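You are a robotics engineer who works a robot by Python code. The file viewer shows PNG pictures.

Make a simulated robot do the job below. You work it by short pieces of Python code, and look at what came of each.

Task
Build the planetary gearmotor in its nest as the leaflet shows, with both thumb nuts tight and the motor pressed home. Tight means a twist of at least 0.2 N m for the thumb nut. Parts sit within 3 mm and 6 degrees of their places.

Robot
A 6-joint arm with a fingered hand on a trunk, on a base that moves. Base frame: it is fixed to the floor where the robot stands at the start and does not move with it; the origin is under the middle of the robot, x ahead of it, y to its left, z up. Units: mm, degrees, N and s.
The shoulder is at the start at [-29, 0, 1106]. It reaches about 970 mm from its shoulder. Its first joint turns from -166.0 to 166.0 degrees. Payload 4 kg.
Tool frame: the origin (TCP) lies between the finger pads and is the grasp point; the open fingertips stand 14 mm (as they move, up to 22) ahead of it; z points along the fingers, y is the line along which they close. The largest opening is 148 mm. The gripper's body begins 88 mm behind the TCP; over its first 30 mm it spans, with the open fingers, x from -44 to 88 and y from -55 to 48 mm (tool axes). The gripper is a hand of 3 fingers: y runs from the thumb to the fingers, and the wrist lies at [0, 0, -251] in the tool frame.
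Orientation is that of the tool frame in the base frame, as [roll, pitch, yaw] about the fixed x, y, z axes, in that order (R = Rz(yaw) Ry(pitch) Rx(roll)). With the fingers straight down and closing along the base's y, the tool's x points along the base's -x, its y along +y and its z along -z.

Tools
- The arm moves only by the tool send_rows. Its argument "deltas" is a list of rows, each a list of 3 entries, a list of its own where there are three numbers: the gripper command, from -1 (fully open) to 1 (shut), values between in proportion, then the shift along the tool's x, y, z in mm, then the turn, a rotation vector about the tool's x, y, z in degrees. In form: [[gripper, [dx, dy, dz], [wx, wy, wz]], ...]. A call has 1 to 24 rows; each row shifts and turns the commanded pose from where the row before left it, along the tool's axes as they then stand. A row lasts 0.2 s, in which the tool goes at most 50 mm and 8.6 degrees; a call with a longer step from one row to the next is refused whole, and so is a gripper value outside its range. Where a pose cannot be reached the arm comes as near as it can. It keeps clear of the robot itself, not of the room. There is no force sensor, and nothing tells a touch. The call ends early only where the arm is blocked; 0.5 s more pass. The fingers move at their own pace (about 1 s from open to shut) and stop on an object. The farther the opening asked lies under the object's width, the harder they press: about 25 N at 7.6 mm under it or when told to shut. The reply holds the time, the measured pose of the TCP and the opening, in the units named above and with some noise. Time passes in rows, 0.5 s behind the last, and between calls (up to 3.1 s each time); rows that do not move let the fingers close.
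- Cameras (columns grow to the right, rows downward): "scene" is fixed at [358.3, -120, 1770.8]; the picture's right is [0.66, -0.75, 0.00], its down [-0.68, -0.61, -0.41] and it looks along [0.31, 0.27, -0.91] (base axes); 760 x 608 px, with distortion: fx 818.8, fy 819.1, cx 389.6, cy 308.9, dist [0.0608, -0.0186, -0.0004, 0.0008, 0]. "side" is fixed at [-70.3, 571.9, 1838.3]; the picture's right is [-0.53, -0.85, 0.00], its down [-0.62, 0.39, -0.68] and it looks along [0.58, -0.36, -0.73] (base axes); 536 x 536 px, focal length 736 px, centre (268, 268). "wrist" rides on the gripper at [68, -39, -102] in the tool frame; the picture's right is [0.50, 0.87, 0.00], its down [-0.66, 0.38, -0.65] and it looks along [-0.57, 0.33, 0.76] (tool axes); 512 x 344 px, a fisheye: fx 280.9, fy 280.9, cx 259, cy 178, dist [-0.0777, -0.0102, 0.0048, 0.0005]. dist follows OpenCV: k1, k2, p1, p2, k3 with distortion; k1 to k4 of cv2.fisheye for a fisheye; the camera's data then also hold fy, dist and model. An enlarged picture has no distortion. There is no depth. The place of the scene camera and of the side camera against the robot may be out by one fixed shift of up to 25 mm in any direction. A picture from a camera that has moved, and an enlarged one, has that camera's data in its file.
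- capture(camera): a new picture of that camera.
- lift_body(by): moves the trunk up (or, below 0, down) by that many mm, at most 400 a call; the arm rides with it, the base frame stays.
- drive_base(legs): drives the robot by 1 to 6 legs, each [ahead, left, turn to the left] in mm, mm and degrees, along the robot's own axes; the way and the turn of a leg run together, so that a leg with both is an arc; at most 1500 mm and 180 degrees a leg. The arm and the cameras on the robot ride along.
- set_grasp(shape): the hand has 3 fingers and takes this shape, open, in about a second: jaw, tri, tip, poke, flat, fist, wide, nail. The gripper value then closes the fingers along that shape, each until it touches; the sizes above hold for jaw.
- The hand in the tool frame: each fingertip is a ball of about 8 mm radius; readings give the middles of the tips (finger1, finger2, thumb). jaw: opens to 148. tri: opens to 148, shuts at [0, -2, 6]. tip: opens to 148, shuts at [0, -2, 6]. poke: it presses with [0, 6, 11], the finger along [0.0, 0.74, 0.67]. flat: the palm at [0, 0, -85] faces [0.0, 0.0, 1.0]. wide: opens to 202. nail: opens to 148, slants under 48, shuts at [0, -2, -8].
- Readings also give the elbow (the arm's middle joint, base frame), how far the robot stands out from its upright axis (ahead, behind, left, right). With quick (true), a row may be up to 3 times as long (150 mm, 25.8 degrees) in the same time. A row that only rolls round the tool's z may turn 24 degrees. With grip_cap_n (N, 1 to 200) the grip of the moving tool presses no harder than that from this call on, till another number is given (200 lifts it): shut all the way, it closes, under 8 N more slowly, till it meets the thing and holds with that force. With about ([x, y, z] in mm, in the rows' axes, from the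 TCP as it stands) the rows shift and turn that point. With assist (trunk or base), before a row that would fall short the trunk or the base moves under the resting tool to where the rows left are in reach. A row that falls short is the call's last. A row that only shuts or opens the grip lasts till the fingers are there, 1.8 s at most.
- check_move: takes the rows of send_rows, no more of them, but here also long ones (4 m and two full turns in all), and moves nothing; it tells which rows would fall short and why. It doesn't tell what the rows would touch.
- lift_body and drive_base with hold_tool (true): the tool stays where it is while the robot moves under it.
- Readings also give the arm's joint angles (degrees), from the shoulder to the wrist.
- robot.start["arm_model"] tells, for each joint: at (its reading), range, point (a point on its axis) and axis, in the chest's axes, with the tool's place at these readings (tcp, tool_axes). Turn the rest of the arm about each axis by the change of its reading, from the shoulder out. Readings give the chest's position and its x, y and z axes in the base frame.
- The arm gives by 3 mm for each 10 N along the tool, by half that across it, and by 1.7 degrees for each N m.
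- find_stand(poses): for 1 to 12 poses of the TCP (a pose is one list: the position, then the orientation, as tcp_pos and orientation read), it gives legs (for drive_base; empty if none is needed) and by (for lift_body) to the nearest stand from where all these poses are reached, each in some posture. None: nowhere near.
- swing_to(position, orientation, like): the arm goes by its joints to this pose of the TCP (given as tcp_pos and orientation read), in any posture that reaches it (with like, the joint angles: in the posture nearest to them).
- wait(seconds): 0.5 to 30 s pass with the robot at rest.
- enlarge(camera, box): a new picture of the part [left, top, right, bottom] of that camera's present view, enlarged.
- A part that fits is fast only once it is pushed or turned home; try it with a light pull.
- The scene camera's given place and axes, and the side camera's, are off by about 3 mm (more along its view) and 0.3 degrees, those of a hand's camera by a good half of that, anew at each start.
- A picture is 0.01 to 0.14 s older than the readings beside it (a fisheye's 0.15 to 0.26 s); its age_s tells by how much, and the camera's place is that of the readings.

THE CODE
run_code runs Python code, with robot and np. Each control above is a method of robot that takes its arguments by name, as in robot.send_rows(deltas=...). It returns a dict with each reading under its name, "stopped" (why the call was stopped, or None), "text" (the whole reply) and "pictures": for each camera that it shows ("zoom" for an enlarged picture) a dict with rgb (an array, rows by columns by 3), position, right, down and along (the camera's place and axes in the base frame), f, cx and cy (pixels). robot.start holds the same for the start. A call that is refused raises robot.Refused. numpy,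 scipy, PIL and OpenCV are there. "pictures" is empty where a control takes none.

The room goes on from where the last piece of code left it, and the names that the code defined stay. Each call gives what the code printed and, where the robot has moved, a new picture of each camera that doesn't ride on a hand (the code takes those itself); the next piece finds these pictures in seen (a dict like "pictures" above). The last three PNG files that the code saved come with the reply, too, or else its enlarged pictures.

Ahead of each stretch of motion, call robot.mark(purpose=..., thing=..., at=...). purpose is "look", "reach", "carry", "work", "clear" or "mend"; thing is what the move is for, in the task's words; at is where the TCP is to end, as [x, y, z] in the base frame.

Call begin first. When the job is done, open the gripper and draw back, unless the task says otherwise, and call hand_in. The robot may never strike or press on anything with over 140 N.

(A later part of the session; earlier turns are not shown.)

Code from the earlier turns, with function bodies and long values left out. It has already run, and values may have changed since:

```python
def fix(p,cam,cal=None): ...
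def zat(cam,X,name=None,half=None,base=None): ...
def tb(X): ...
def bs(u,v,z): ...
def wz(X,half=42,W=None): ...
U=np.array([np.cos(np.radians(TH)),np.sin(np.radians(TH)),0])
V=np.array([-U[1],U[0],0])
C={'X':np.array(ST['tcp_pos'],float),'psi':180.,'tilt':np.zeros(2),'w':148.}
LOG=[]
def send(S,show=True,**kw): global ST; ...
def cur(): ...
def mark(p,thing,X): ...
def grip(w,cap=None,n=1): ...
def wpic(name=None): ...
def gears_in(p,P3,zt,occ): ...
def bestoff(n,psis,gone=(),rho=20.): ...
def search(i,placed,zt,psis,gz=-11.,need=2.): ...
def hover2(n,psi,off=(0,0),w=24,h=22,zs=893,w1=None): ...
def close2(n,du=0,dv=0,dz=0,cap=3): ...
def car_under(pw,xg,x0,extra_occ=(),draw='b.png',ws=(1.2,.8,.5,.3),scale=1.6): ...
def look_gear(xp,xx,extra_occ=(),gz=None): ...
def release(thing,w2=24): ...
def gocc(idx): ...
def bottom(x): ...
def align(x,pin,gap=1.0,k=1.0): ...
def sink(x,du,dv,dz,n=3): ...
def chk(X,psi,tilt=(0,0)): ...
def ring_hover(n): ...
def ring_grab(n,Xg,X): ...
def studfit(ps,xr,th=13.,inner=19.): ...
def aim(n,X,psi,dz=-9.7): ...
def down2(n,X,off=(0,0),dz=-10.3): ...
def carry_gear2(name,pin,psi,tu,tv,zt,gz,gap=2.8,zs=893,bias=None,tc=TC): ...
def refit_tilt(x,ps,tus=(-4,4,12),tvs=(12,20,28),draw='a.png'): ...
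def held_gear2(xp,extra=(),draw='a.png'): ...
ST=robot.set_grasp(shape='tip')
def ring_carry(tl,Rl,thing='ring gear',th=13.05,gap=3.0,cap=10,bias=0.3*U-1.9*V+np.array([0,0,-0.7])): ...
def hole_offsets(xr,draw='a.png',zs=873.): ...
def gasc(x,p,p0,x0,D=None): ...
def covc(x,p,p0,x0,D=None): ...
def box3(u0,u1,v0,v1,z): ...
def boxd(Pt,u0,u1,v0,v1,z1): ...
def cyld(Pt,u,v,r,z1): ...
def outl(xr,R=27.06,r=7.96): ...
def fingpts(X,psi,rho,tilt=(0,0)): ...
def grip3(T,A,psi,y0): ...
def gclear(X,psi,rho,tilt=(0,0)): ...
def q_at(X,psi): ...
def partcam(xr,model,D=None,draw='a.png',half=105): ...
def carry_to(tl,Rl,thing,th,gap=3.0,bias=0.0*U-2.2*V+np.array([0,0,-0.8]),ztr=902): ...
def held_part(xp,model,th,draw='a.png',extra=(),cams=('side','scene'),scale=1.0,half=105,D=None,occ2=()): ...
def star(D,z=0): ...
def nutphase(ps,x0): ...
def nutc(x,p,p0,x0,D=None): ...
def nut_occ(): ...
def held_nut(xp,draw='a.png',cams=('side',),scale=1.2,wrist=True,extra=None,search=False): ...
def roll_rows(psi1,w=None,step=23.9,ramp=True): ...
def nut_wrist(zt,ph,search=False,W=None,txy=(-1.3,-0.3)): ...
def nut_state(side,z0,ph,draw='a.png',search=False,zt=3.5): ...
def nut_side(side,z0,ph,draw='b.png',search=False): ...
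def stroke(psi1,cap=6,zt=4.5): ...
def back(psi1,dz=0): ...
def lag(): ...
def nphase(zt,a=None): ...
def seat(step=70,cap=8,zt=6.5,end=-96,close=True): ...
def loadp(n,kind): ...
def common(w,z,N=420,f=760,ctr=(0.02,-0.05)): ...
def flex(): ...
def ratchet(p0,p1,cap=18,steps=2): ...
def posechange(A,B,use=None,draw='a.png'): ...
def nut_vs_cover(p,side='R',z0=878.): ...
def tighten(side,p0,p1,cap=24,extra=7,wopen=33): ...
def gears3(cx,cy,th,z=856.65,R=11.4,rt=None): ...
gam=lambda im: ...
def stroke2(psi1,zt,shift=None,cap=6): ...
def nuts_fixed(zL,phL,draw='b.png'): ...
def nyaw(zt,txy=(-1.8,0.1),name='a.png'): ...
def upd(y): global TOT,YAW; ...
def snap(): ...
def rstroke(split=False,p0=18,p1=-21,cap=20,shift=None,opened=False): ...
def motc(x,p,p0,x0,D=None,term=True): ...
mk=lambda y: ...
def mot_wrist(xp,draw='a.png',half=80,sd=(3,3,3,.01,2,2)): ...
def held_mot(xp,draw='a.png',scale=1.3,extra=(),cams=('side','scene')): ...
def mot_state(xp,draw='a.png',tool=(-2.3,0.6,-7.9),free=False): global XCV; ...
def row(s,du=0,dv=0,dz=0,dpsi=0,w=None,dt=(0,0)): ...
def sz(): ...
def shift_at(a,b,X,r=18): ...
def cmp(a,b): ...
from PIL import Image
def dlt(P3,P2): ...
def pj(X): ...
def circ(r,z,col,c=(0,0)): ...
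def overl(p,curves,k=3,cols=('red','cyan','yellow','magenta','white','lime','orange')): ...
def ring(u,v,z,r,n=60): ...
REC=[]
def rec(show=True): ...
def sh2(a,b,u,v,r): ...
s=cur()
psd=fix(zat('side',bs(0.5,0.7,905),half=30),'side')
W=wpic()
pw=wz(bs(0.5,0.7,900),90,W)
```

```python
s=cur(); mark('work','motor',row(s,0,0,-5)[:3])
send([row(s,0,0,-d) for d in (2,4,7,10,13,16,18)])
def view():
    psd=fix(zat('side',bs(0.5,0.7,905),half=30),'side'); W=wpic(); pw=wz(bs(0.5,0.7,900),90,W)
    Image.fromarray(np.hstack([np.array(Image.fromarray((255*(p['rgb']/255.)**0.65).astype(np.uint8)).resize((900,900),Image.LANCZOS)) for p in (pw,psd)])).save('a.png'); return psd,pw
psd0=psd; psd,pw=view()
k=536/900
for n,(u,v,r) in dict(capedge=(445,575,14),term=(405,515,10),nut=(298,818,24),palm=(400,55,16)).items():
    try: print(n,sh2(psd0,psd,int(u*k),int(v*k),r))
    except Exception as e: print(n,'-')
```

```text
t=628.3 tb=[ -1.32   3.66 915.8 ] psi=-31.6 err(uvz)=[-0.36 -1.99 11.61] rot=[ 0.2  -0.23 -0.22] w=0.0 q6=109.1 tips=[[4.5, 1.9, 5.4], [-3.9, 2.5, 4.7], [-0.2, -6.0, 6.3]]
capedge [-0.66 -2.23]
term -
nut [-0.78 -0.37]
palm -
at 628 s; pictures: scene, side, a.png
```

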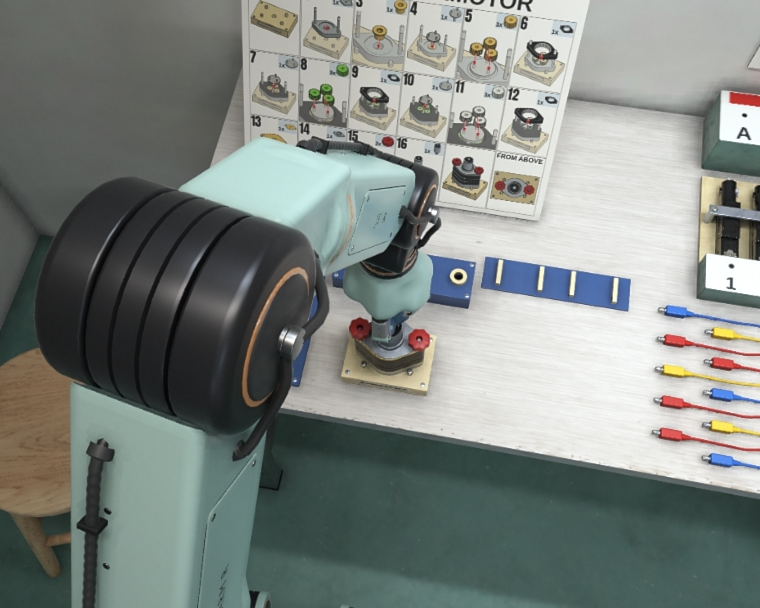

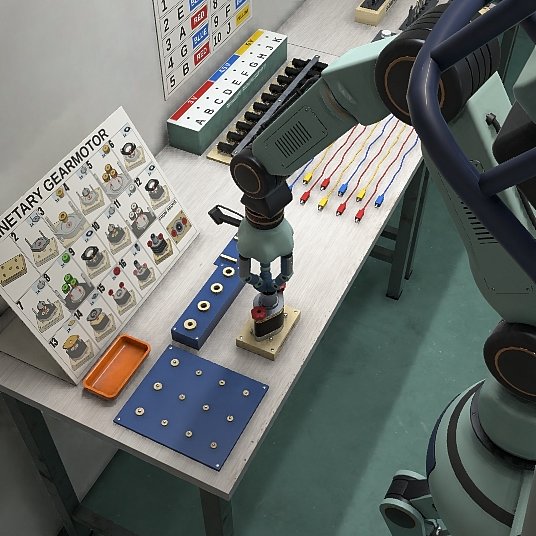

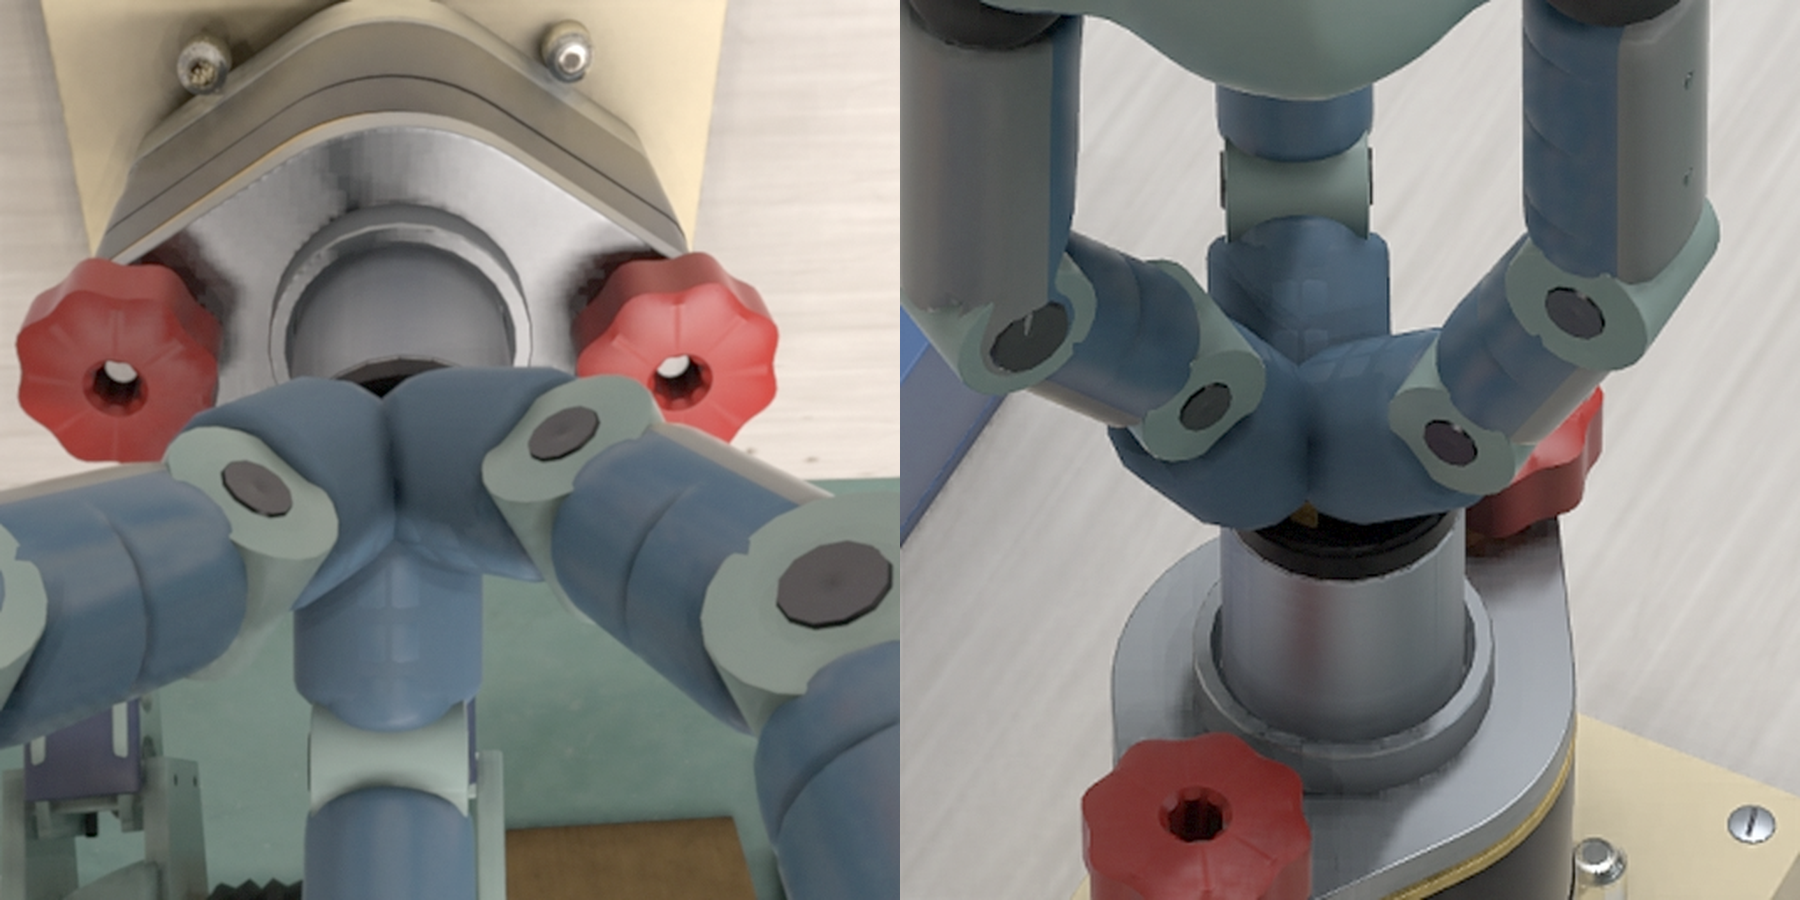

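```python
s=cur()
send([row(s,0,0,-d) for d in (2.5,5,7.5,9.5,9.5)])
psd1=psd; psd,pw=view()
for n,(u,v,r) in dict(capedge=(445,575,14),nut=(298,818,24),palm=(400,75,16)).items():
    try: print(n,sh2(psd1,psd,int(u*k),int(v*k),r))
    except Exception as e: print(n,'-')
```

```text
t=629.5 tb=[ -1.69   3.42 914.8 ] psi=-31.6 err(uvz)=[-0.74 -2.23 20.11] rot=[ 0.46 -0.39 -0.22] w=0.0 q6=109.2 tips=[[4.5, 1.9, 5.4], [-5.6, 2.3, 3.4], [0.6, -6.6, 5.8]]
capedge [-0.43  0.05]
nut [-0.06  0.05]
palm [1.61 3.29]
at 630 s; pictures: scene, side, a.png
```

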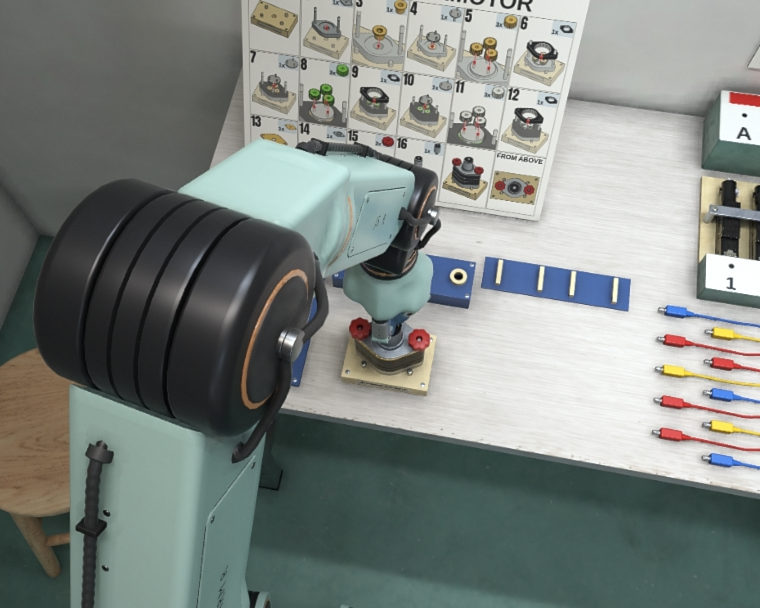

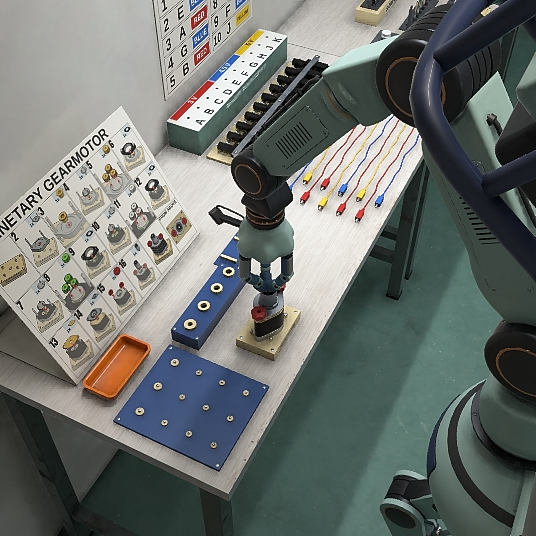

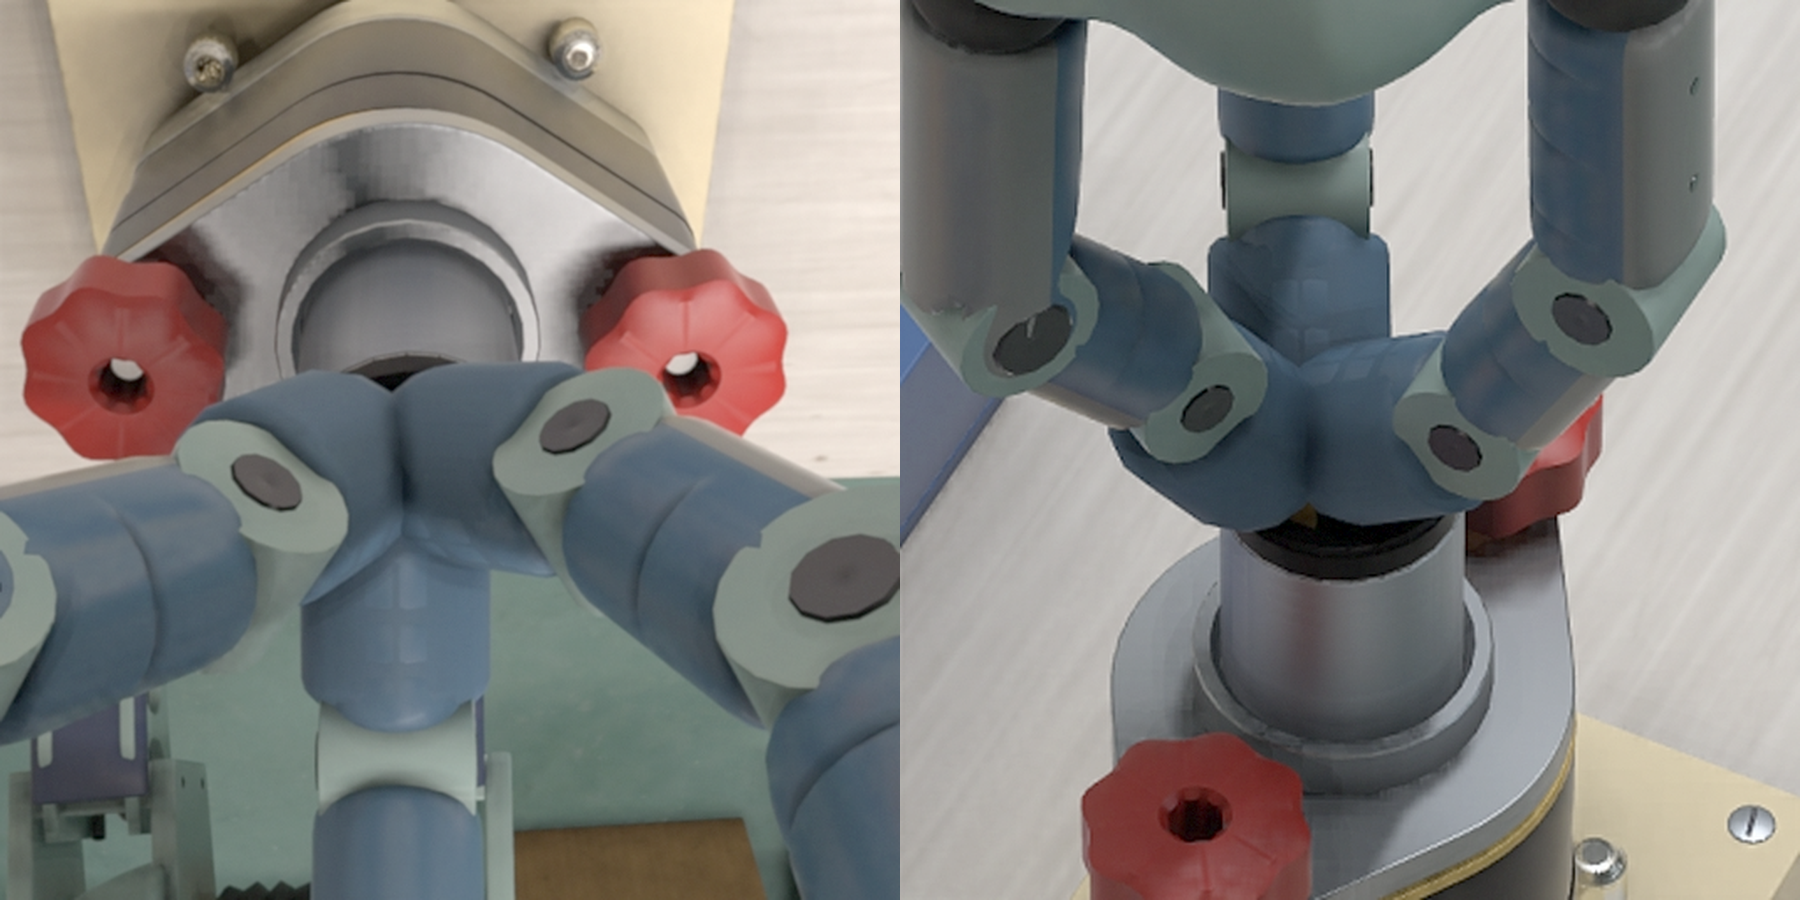

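```python
s=cur(); mark('clear','motor',row(s,0,-2,30)[:3])
send([row(s,0,0,6),row(s,0,0,13),row(s,0,0,20),row(s,0,0,26),row(s,0,-1,29.5,w=16),row(s,0,-4.2,30,w=34)])
psd2=psd; psd,pw=view()
for n,(u,v,r) in dict(capedge=(445,575,14),nut=(298,818,24)).items():
    try: print(n,'vs 70 N',sh2(psd2,psd,int(u*k),int(v*k),r),'vs before',sh2(psd0,psd,int(u*k),int(v*k),r))
    except Exception as e: print(n,'-')
print('small moves in the log: commanded / read (u,v,z)')
for i in range(1,len(LOG)):
    d=LOG[i][0]['X']-LOG[i-1][0]['X']; r=np.array(LOG[i][1]['tcp_pos'])-np.array(LOG[i-1][1]['tcp_pos'])
    if 0.2<np.linalg.norm(d)<2.2 and abs(LOG[i][0]['psi']-LOG[i-1][0]['psi'])<1: print(i,LOG[i][1]['time'],np.round([d@U,d@V,d[2]],2),np.round([r@U,r@V,r[2]],2))
```

```text
t=631.2 tb=[ -2.1    1.21 923.7 ] psi=-31.6 err(uvz)=[-1.14 -0.24 -0.99] rot=[ 0.11 -0.18 -0.22] w=32.8 q6=108.9 tips=[[20.9, 11.7, 5.9], [-20.7, 12.2, 6.1], [0.6, -25.4, 6.5]]
capedge vs 70 N [3.87 0.4 ] vs before [ 2.28 -1.66]
nut vs 70 N [ 0.85 -0.1 ] vs before [-0.07 -0.36]
small moves in the log: commanded / read (u,v,z)
33 61.0 [-0.61 -1.15 -0.8 ] [ 0.94 -0.57 -0.5 ]
38 70.4 [-0.85 -0.25 -0.4 ] [-1.47 -2.03 -1.1 ]
53 101.6 [ 0.75 -1.06  0.6 ] [-1.46 -0.28 -0.5 ]
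57 110.3 [-0.75  0.2   1.2 ] [-0.49  1.12 -0.8 ]
63 121.7 [ 0.  0. -2.] [-0.57 -0.36 -3.2 ]
78 148.4 [-0.3  1.5  0.3] [-0.2   0.82 -0.8 ]
82 155.7 [-0.25 -0.55 -0.6 ] [-0.46 -0.19 -0.1 ]
83 157.2 [0. 0. 2.] [ 0.56 -0.23  2.3 ]
86 164.3 [-1.2  1.   0.1] [0.42 1.27 0.8 ]
90 171.6 [ 0.7 -1.2  0. ] [ 0.77 -0.47 -0.4 ]
91 172.8 [ 0.3 -0.9  1.8] [ 0.03 -1.89  1.1 ]
92 173.8 [ 0.7 -1.5 -0.2] [ 0.68 -0.41  0.  ]
94 176.2 [-1.1 -0.1 -0.5] [-0.11 -0.75 -0.8 ]
96 178.8 [ 0.5  1.8 -0.5] [0.76 2.23 1.  ]
100 185.4 [-0.6  0.2 -1.1] [-1.44 -0.06 -1.4 ]
108 200.0 [0.2 0.3 0.8] [-0.62  0.14  0.5 ]
112 207.3 [-0.2  0.5 -0.4] [ 0.42 -0.84 -1.9 ]
119 221.9 [-0.45 -1.5  -0.6 ] [-0.01 -2.33  0.4 ]
130 244.0 [0. 0. 2.] [ 0.67 -0.05  2.9 ]
133 250.9 [-0.3 -0.3 -0.7] [ 0.53 -0.09  1.5 ]
137 257.3 [ 0.53 -1.01 -1.19] [-0.01 -2.33 -2.8 ]
139 259.9 [-1.5  1.  -0.3] [-0.15  0.33 -0.9 ]
143 266.6 [ 0.15 -0.4   0.7 ] [ 0.03 -0.14  0.  ]
148 275.3 [-1.4  0.6 -1. ] [-0.79  0.24 -1.4 ]
152 282.9 [-0.3 -0.  -1.3] [-2.56 -0.55 -1.4 ]
155 288.8 [-0.49 -1.1  -1.23] [ 0.35 -1.73 -0.9 ]
157 291.3 [ 1.3  0.1 -1. ] [ 0.26  1.01 -0.2 ]
167 312.2 [ 0.7  0.6 -0.2] [ 1.73 -0.23 -2.5 ]
178 332.4 [-0.4  -0.85 -1.2 ] [-0.73 -2.36  0.4 ]
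180 335.0 [ 0.85  0.   -0.5 ] [0.41 0.68 0.  ]
181 336.9 [-0.  -0.3 -0.9] [ 0.84 -0.16 -1.5 ]
189 353.3 [-0.35 -0.6  -0.3 ] [-0.36 -0.02 -1.1 ]
192 359.8 [ 0.14 -1.13  0.  ] [-0.06 -1.25  0.4 ]
195 365.4 [ 0.  -0.8 -1.2] [-1.38 -1.5  -1.2 ]
197 368.4 [-0.   0.4 -0.7] [ 1.31  0.61 -2.2 ]
198 369.9 [ 0.   0.  -0.5] [ 0.05  0.09 -0.1 ]
200 374.7 [0.  0.  0.5] [ 2.35 -0.37  1.5 ]
210 398.2 [ 0.3 -0.5 -0.3] [ 0.5   0.05 -1.3 ]
219 409.9 [-0.  -0.7 -0.7] [ 1.15 -0.23 -0.4 ]
254 498.4 [ 0.1 -0.5  1. ] [-0.49  0.53 -0.8 ]
256 504.1 [ 0.    0.   -1.87] [ 0.31  0.51 -1.9 ]
258 507.5 [-1.16 -0.4   0.2 ] [-1.07 -0.41 -0.6 ]
259 508.5 [ 0.   0.  -0.4] [-0.03  0.14 -0.2 ]
261 514.1 [0.  0.  1.6] [ 0.15 -0.91  0.8 ]
263 519.1 [-0.8 -0.4 -0.6] [-2.3  -0.13 -0.7 ]
267 530.2 [ 0.3 -0.6 -0.4] [-0.19 -1.29  0.9 ]
271 539.4 [ 0.2 -0.2  0.2] [ 1.57 -1.65  1.1 ]
277 548.2 [ 0.   0.  -0.7] [-0.45  0.04 -3.  ]
313 602.0 [-0.49 -0.64  0.6 ] [ 0.42 -0.84 -1.6 ]
325 617.7 [ 0.  0. -1.] [ 0.38 -0.34 -2.1 ]
326 618.1 [ 0.   0.  -0.8] [ 0.   0.  -0.2]
327 618.4 [ 0.   0.  -0.8] [-0.03  0.14 -0.1 ]
328 618.8 [ 0.   0.  -0.8] [-0.16 -0.26 -0.9 ]
329 619.2 [ 0.  0. -1.] [ 0.   0.  -0.4]
330 620.9 [0.  0.  1.2] [ 0.09 -0.05  0.1 ]
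333 624.7 [ 0.   0.3 -1. ] [ 0.63  0.08 -0.4 ]
at 631 s; pictures: scene, side, a.png
```

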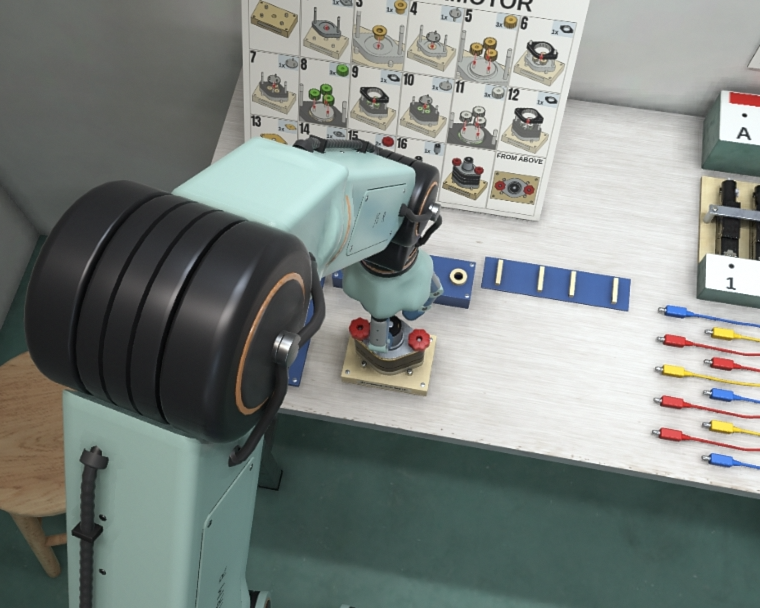

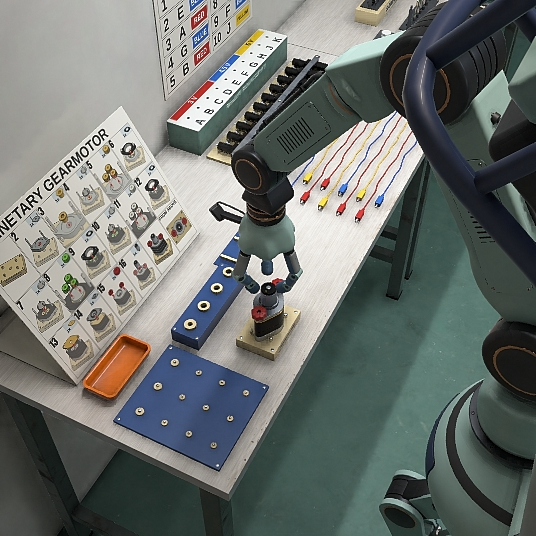

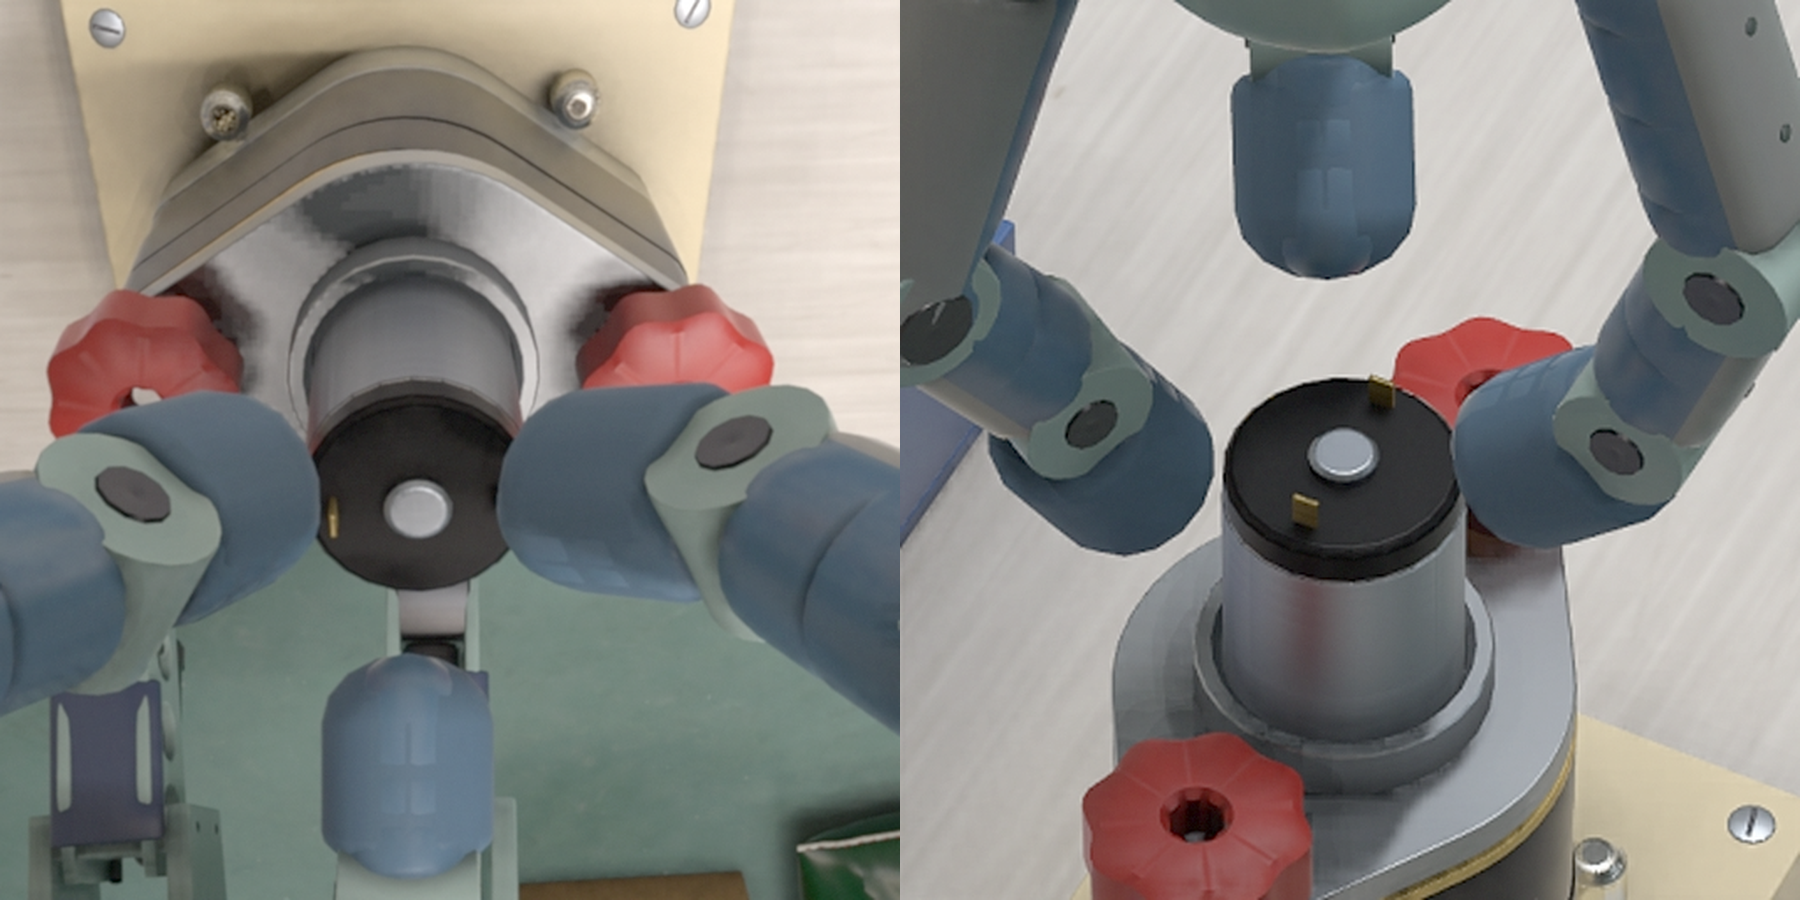

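```python
def edge_x(p,y0,y1,x0,x1):
    g=p['rgb'][y0:y1].astype(float).mean(0); d=np.linalg.norm(np.gradient(g,axis=0),axis=1)[x0:x1]; i=d.argmax()
    return round(x0+i+(0.5*(d[i-1]-d[i+1])/(d[i-1]-2*d[i]+d[i+1]) if 0<i<len(d)-1 else 0),2)
for nm,p in (('before',psd0),('42N',psd1),('70N',psd2),('after',psd)):
    print(nm,'L',[edge_x(p,y,y+8,186,199) for y in (322,340,358,376,390)],'R',[edge_x(p,y,y+8,329,342) for y in (322,340,358,376,390)])
Image.fromarray(np.hstack([np.array(Image.fromarray((255*(p['rgb'][290:490,160:370]/255.)**0.6).astype(np.uint8)).resize((630,600),Image.LANCZOS)) for p in (psd0,psd2,psd)])).save('b.png')
x,tl,B,Xt=mot_state(np.r_[0.5,0.7,901,0,0.,0],tool=(-2.0,1.0,21.5))
```

```text
before L [np.float64(191.38), np.float64(191.46), np.float64(189.83), np.int64(186), np.float64(186.73)] R [np.float64(336.3), np.float64(338.56), np.float64(338.66), np.float64(335.86), np.int64(341)]
42N L [np.float64(190.2), np.float64(190.42), np.float64(188.38), np.float64(191.12), np.int64(186)] R [np.float64(336.0), np.float64(337.53), np.float64(338.03), np.int64(341), np.int64(341)]
70N L [np.float64(190.13), np.float64(190.26), np.float64(188.22), np.float64(190.31), np.int64(186)] R [np.float64(335.8), np.float64(336.87), np.float64(337.83), np.int64(341), np.int64(341)]
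after L [np.float64(191.37), np.float64(190.89), np.float64(191.74), np.float64(191.41), np.int64(186)] R [np.float64(336.25), np.float64(338.0), np.float64(338.29), np.float64(335.83), np.int64(341)]
true TCP [  0.78   2.43 921.52] minus command [ 1.74  0.97 -3.17] rot [-0.13 -0.29 -0.26]
in tool [-2.21  1.06 23.06] [(177, 0.58)] | stack shift [0.17 0.2  0.2 ] [(269, 0.59), (393, 0.88)] | motor [  0.89   1.07 900.5    0.    -0.04  -0.1 ] [(151, 0.46), (150, 0.85)]
boss [0.58 0.76] bottom-boss [ 0.37  0.29 -0.35] pinion-boss [  0.4    0.28 -16.35]
at 631 s; pictures: b.png, a.png
```

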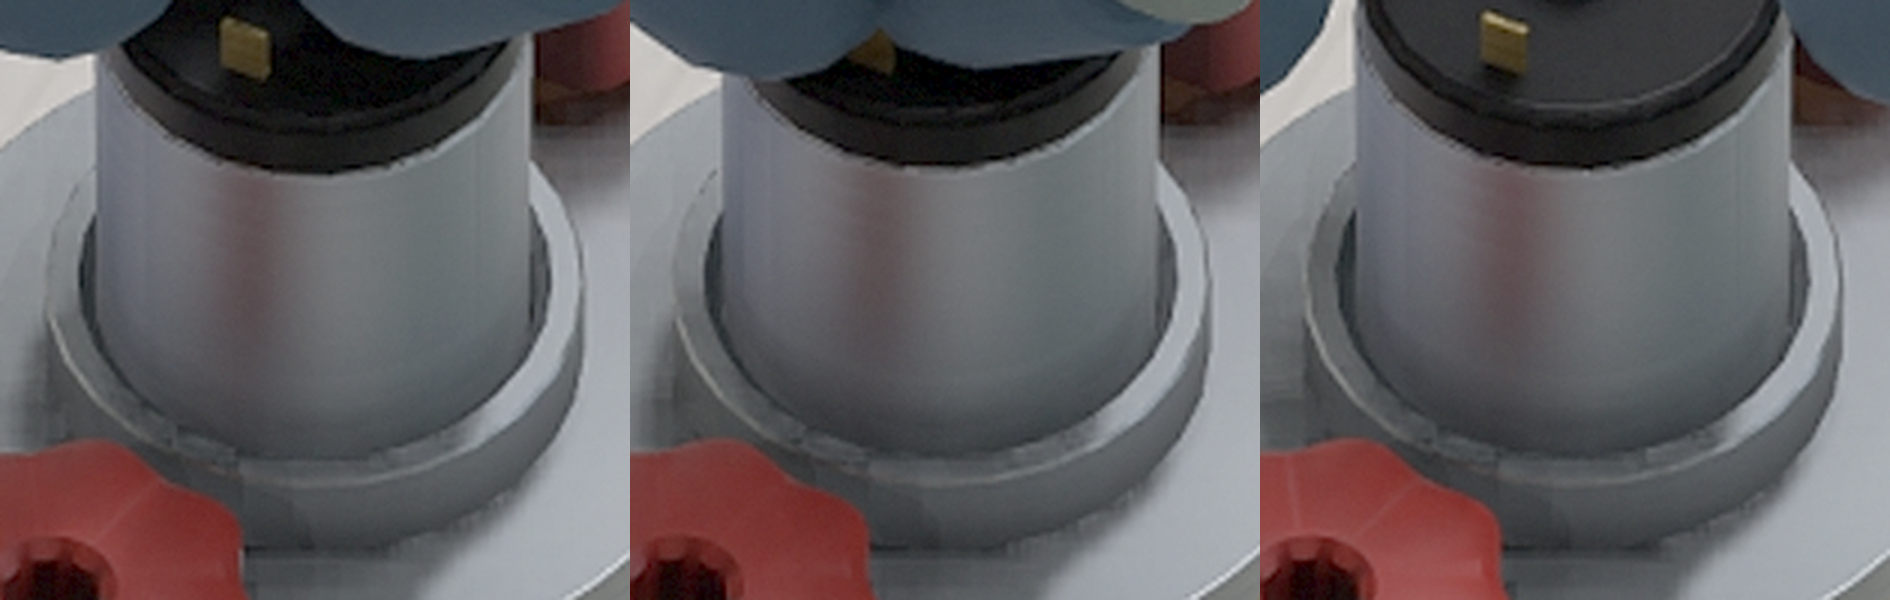

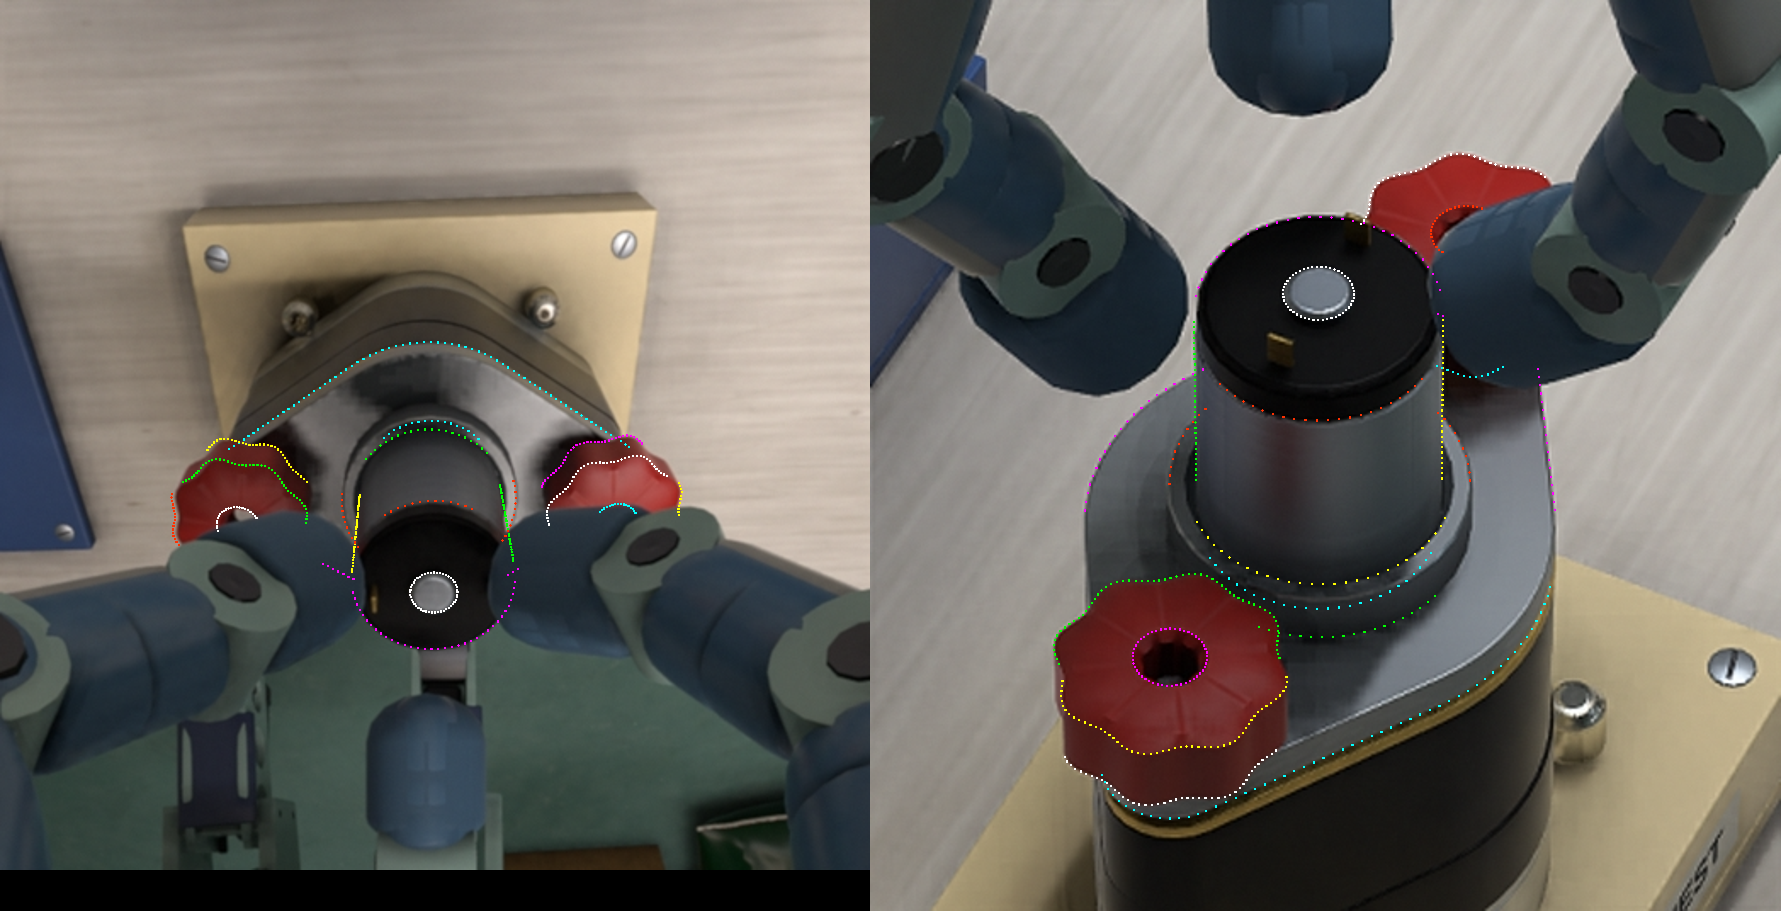

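```python
mark('clear','motor',C['X']+[0,0,5])
PH=bs(0,0,925)
def sh(): return fix(zat('side',PH,half=44),'side')
H0_=sh(); pts={'Lk':None}
Image.fromarray(H0_['rgb']).save('b.png')
HS=[H0_]
for d in (0.8,0.8,0.8,0.8,0.8,0.8):
    send([row(cur(),0,0,d)],show=False); HS.append(sh()); e=np.array(ST['tcp_pos'])-C['X']
    print(f"cmd {C['X'][2]:.2f} err {e[2]:.2f} (u {e@U:.2f} v {e@V:.2f})",'R knuckle',sh2(H0_,HS[-1],425,258,22),'palm',sh2(H0_,HS[-1],258,150,22))
```

```text
cmd 925.49 err 0.11 (u -0.68 v -1.22) R knuckle [ 6.15 -2.58] palm [ 3.91 -3.71]
cmd 926.29 err -0.89 (u -0.63 v -1.14) R knuckle [ 5.46 -2.56] palm [ 3.27 -3.6 ]
cmd 927.09 err -1.89 (u -0.62 v 0.03) R knuckle [ 5.64 -5.85] palm [ 3.26 -6.84]
cmd 927.89 err -1.39 (u 1.35 v 0.59) R knuckle [  3.6  -11.25] palm [  1.88 -12.36]
cmd 928.69 err -0.59 (u 0.31 v -1.12) R knuckle [  7.82 -13.13] palm [  5.41 -14.44]
cmd 929.49 err -1.59 (u 0.37 v -1.04) R knuckle [  7.41 -12.88] palm [  4.79 -14.17]
at 634 s; pictures: scene, side, b.png
```

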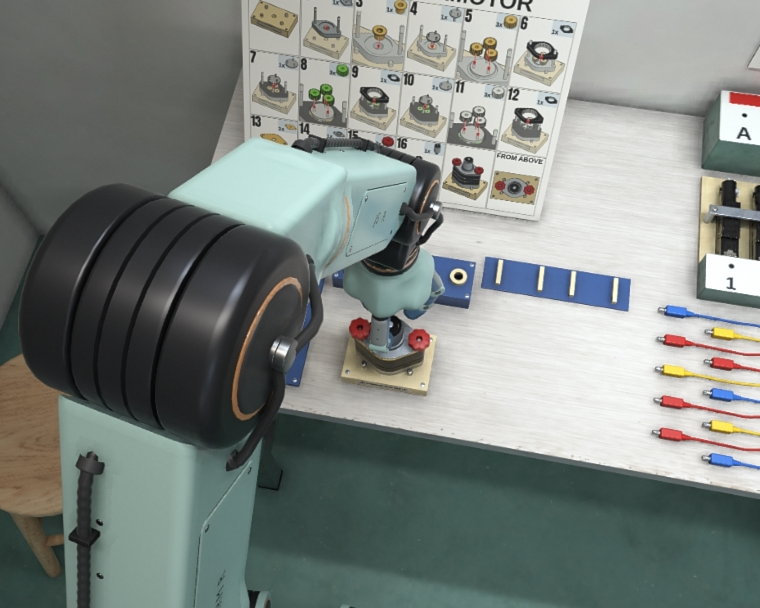

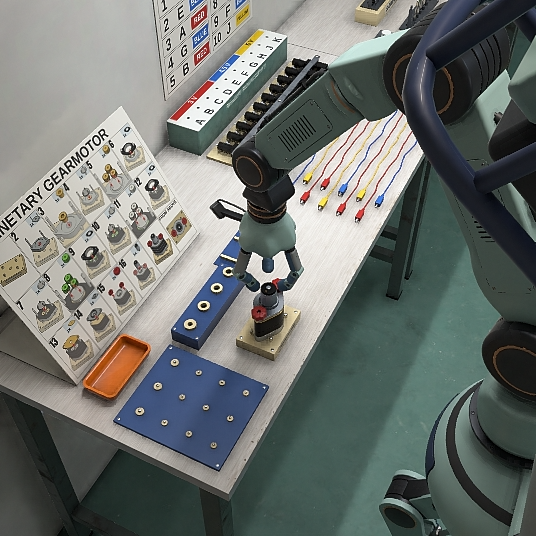

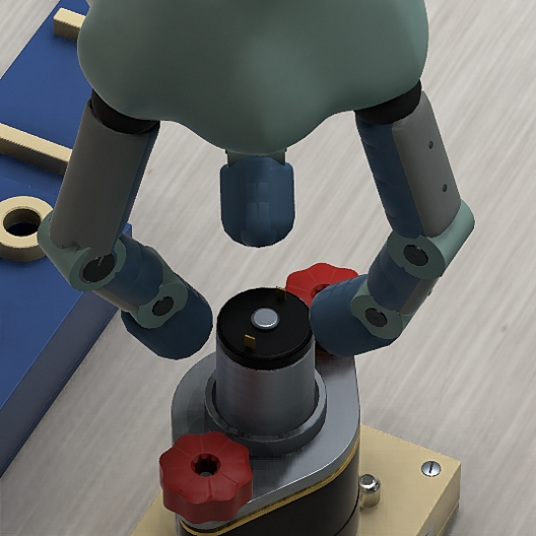

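```python
s=cur(); mark('reach','motor',row(s,0,0,-30)[:3])
B0_=sz()
send([row(s,0,0,-8),row(s,0,-0.1,-18),row(s,0,-0.2,-26),row(s,0,-0.2,-30,w=30)],show=False)
grip(0,cap=2.5); B1_=sz(); print('after closing'); cmp(B0_,B1_)
s=cur(); mark('work','motor',row(s,0,0,3.5)[:3])
send([row(s,0,0,d) for d in (1.2,2.4,3.5)]); B2_=sz(); print('after pull'); cmp(B1_,B2_)
Image.fromarray(np.hstack([B0_['rgb'],B1_['rgb'],B2_['rgb']])).save('b.png')
print('palm',sh2(B1_,B2_,258,62,22),'hub',sh2(B1_,B2_,264,166,14))
```

```text
t=635.9 tb=[ -1.33   0.75 899.5 ] psi=-31.6 err(uvz)=[-0.37 -0.51  0.01] rot=[ 0.11 -0.18 -0.22] w=23.9 q6=108.8 tips=[[18.0, 9.8, 5.9], [-17.9, 10.1, 6.1], [-0.1, -19.4, 6.3]]
after closing
motor top (array([-0.08, -0.12]), 0.99, 'as dz', 0.05)
left nut (array([0.21, 0.23]), 0.92, 'as dz', -0.1)
right nut (array([-6.25, -9.87]), 0.54, 'as dz', 4.28)
ring edge (array([ 0.01, -0.01]), 1.0, 'as dz', 0.0)
t=636.9 tb=[ -1.02   0.09 901.  ] psi=-31.5 err(uvz)=[-0.06 -1.16 -1.99] rot=[ 0.11 -0.18 -0.12] w=24.2 q6=108.7 tips=[[18.0, 9.8, 5.9], [-17.9, 10.1, 6.1], [-0.1, -19.4, 6.3]]
after pull
motor top (array([0.36, 0.12]), 0.99, 'as dz', -0.05)
left nut (array([0.22, 0.15]), 0.99, 'as dz', -0.07)
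right nut (array([0.15, 0.09]), 0.99, 'as dz', -0.04)
ring edge (array([ 0.07, -0.2 ]), 0.98, 'as dz', 0.09)
palm [-0.94 -4.79] hub [0.41 0.15]
at 637 s; pictures: scene, side, b.png
```

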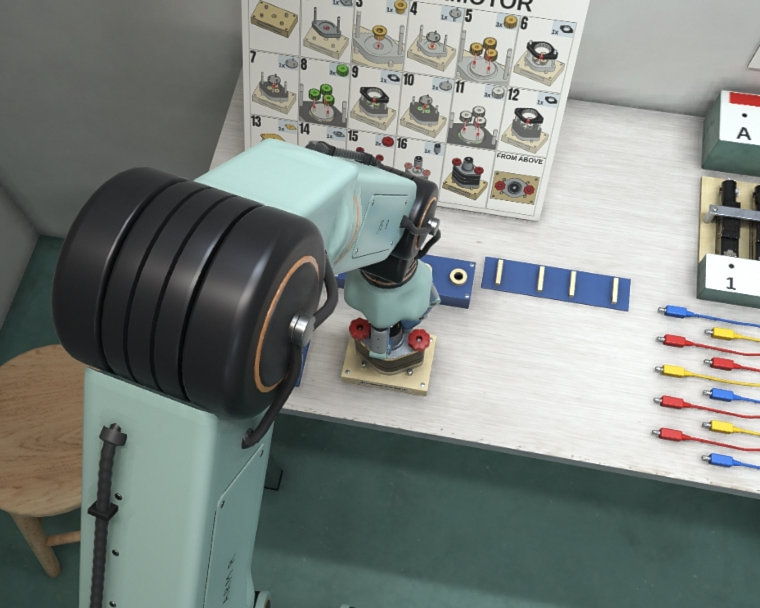

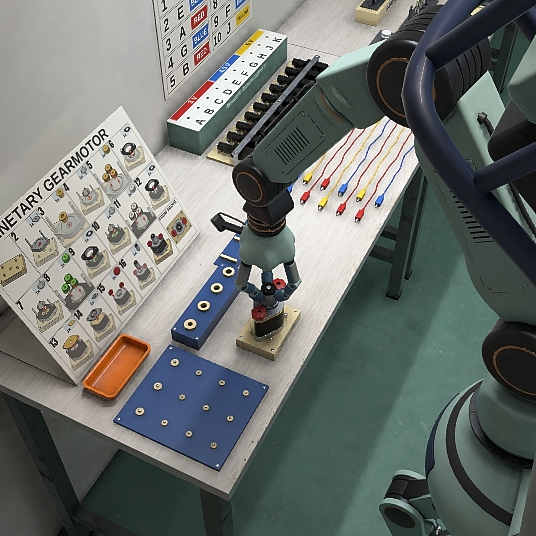

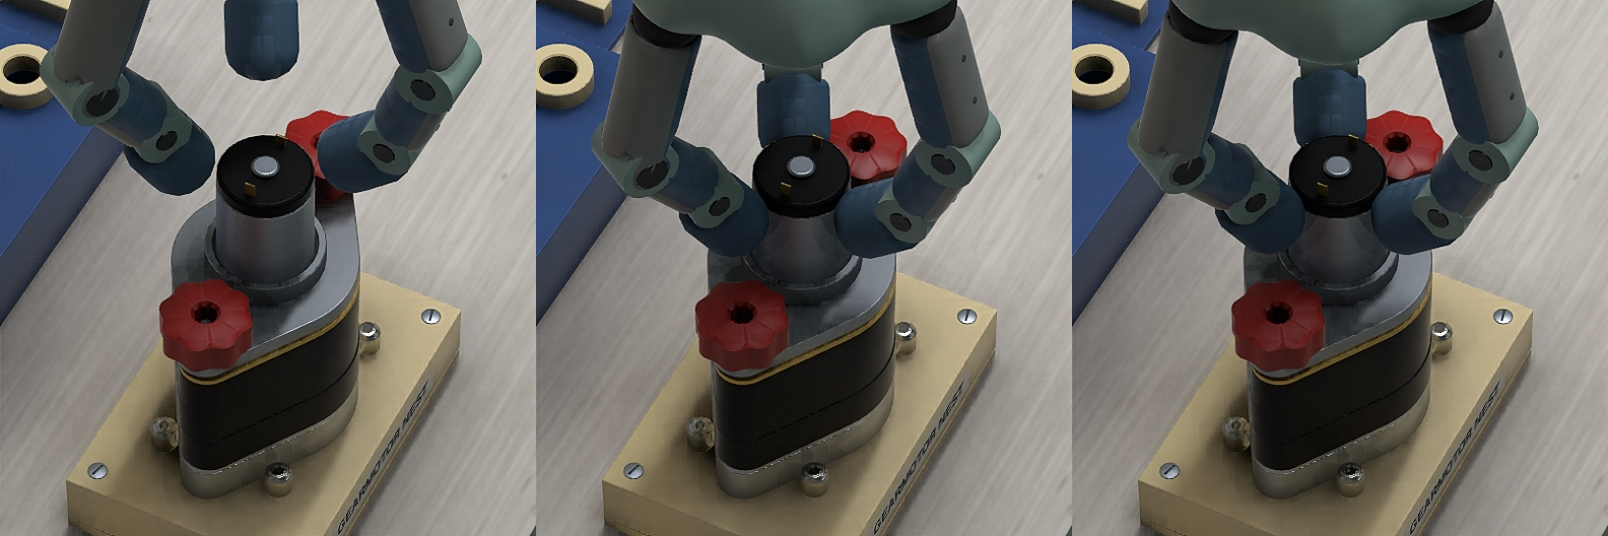

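```python
for n,(u,v,r) in dict(palm=(258,55,20),Lk=(116,175,20),Rk=(405,160,20),Ltip=(183,207,14),Rtip=(368,221,14),hub=(264,166,14)).items():
    print(n,sh2(B1_,B2_,u,v,r))
psd,pw=view()
```

```text
palm [-0.   -4.75]
Lk [ 0.24 -3.84]
Rk [ 1.58 -3.85]
Ltip [ 0.28 -3.65]
Rtip [ 1.16 -3.89]
hub [0.41 0.15]
at 637 s; pictures: a.png
```

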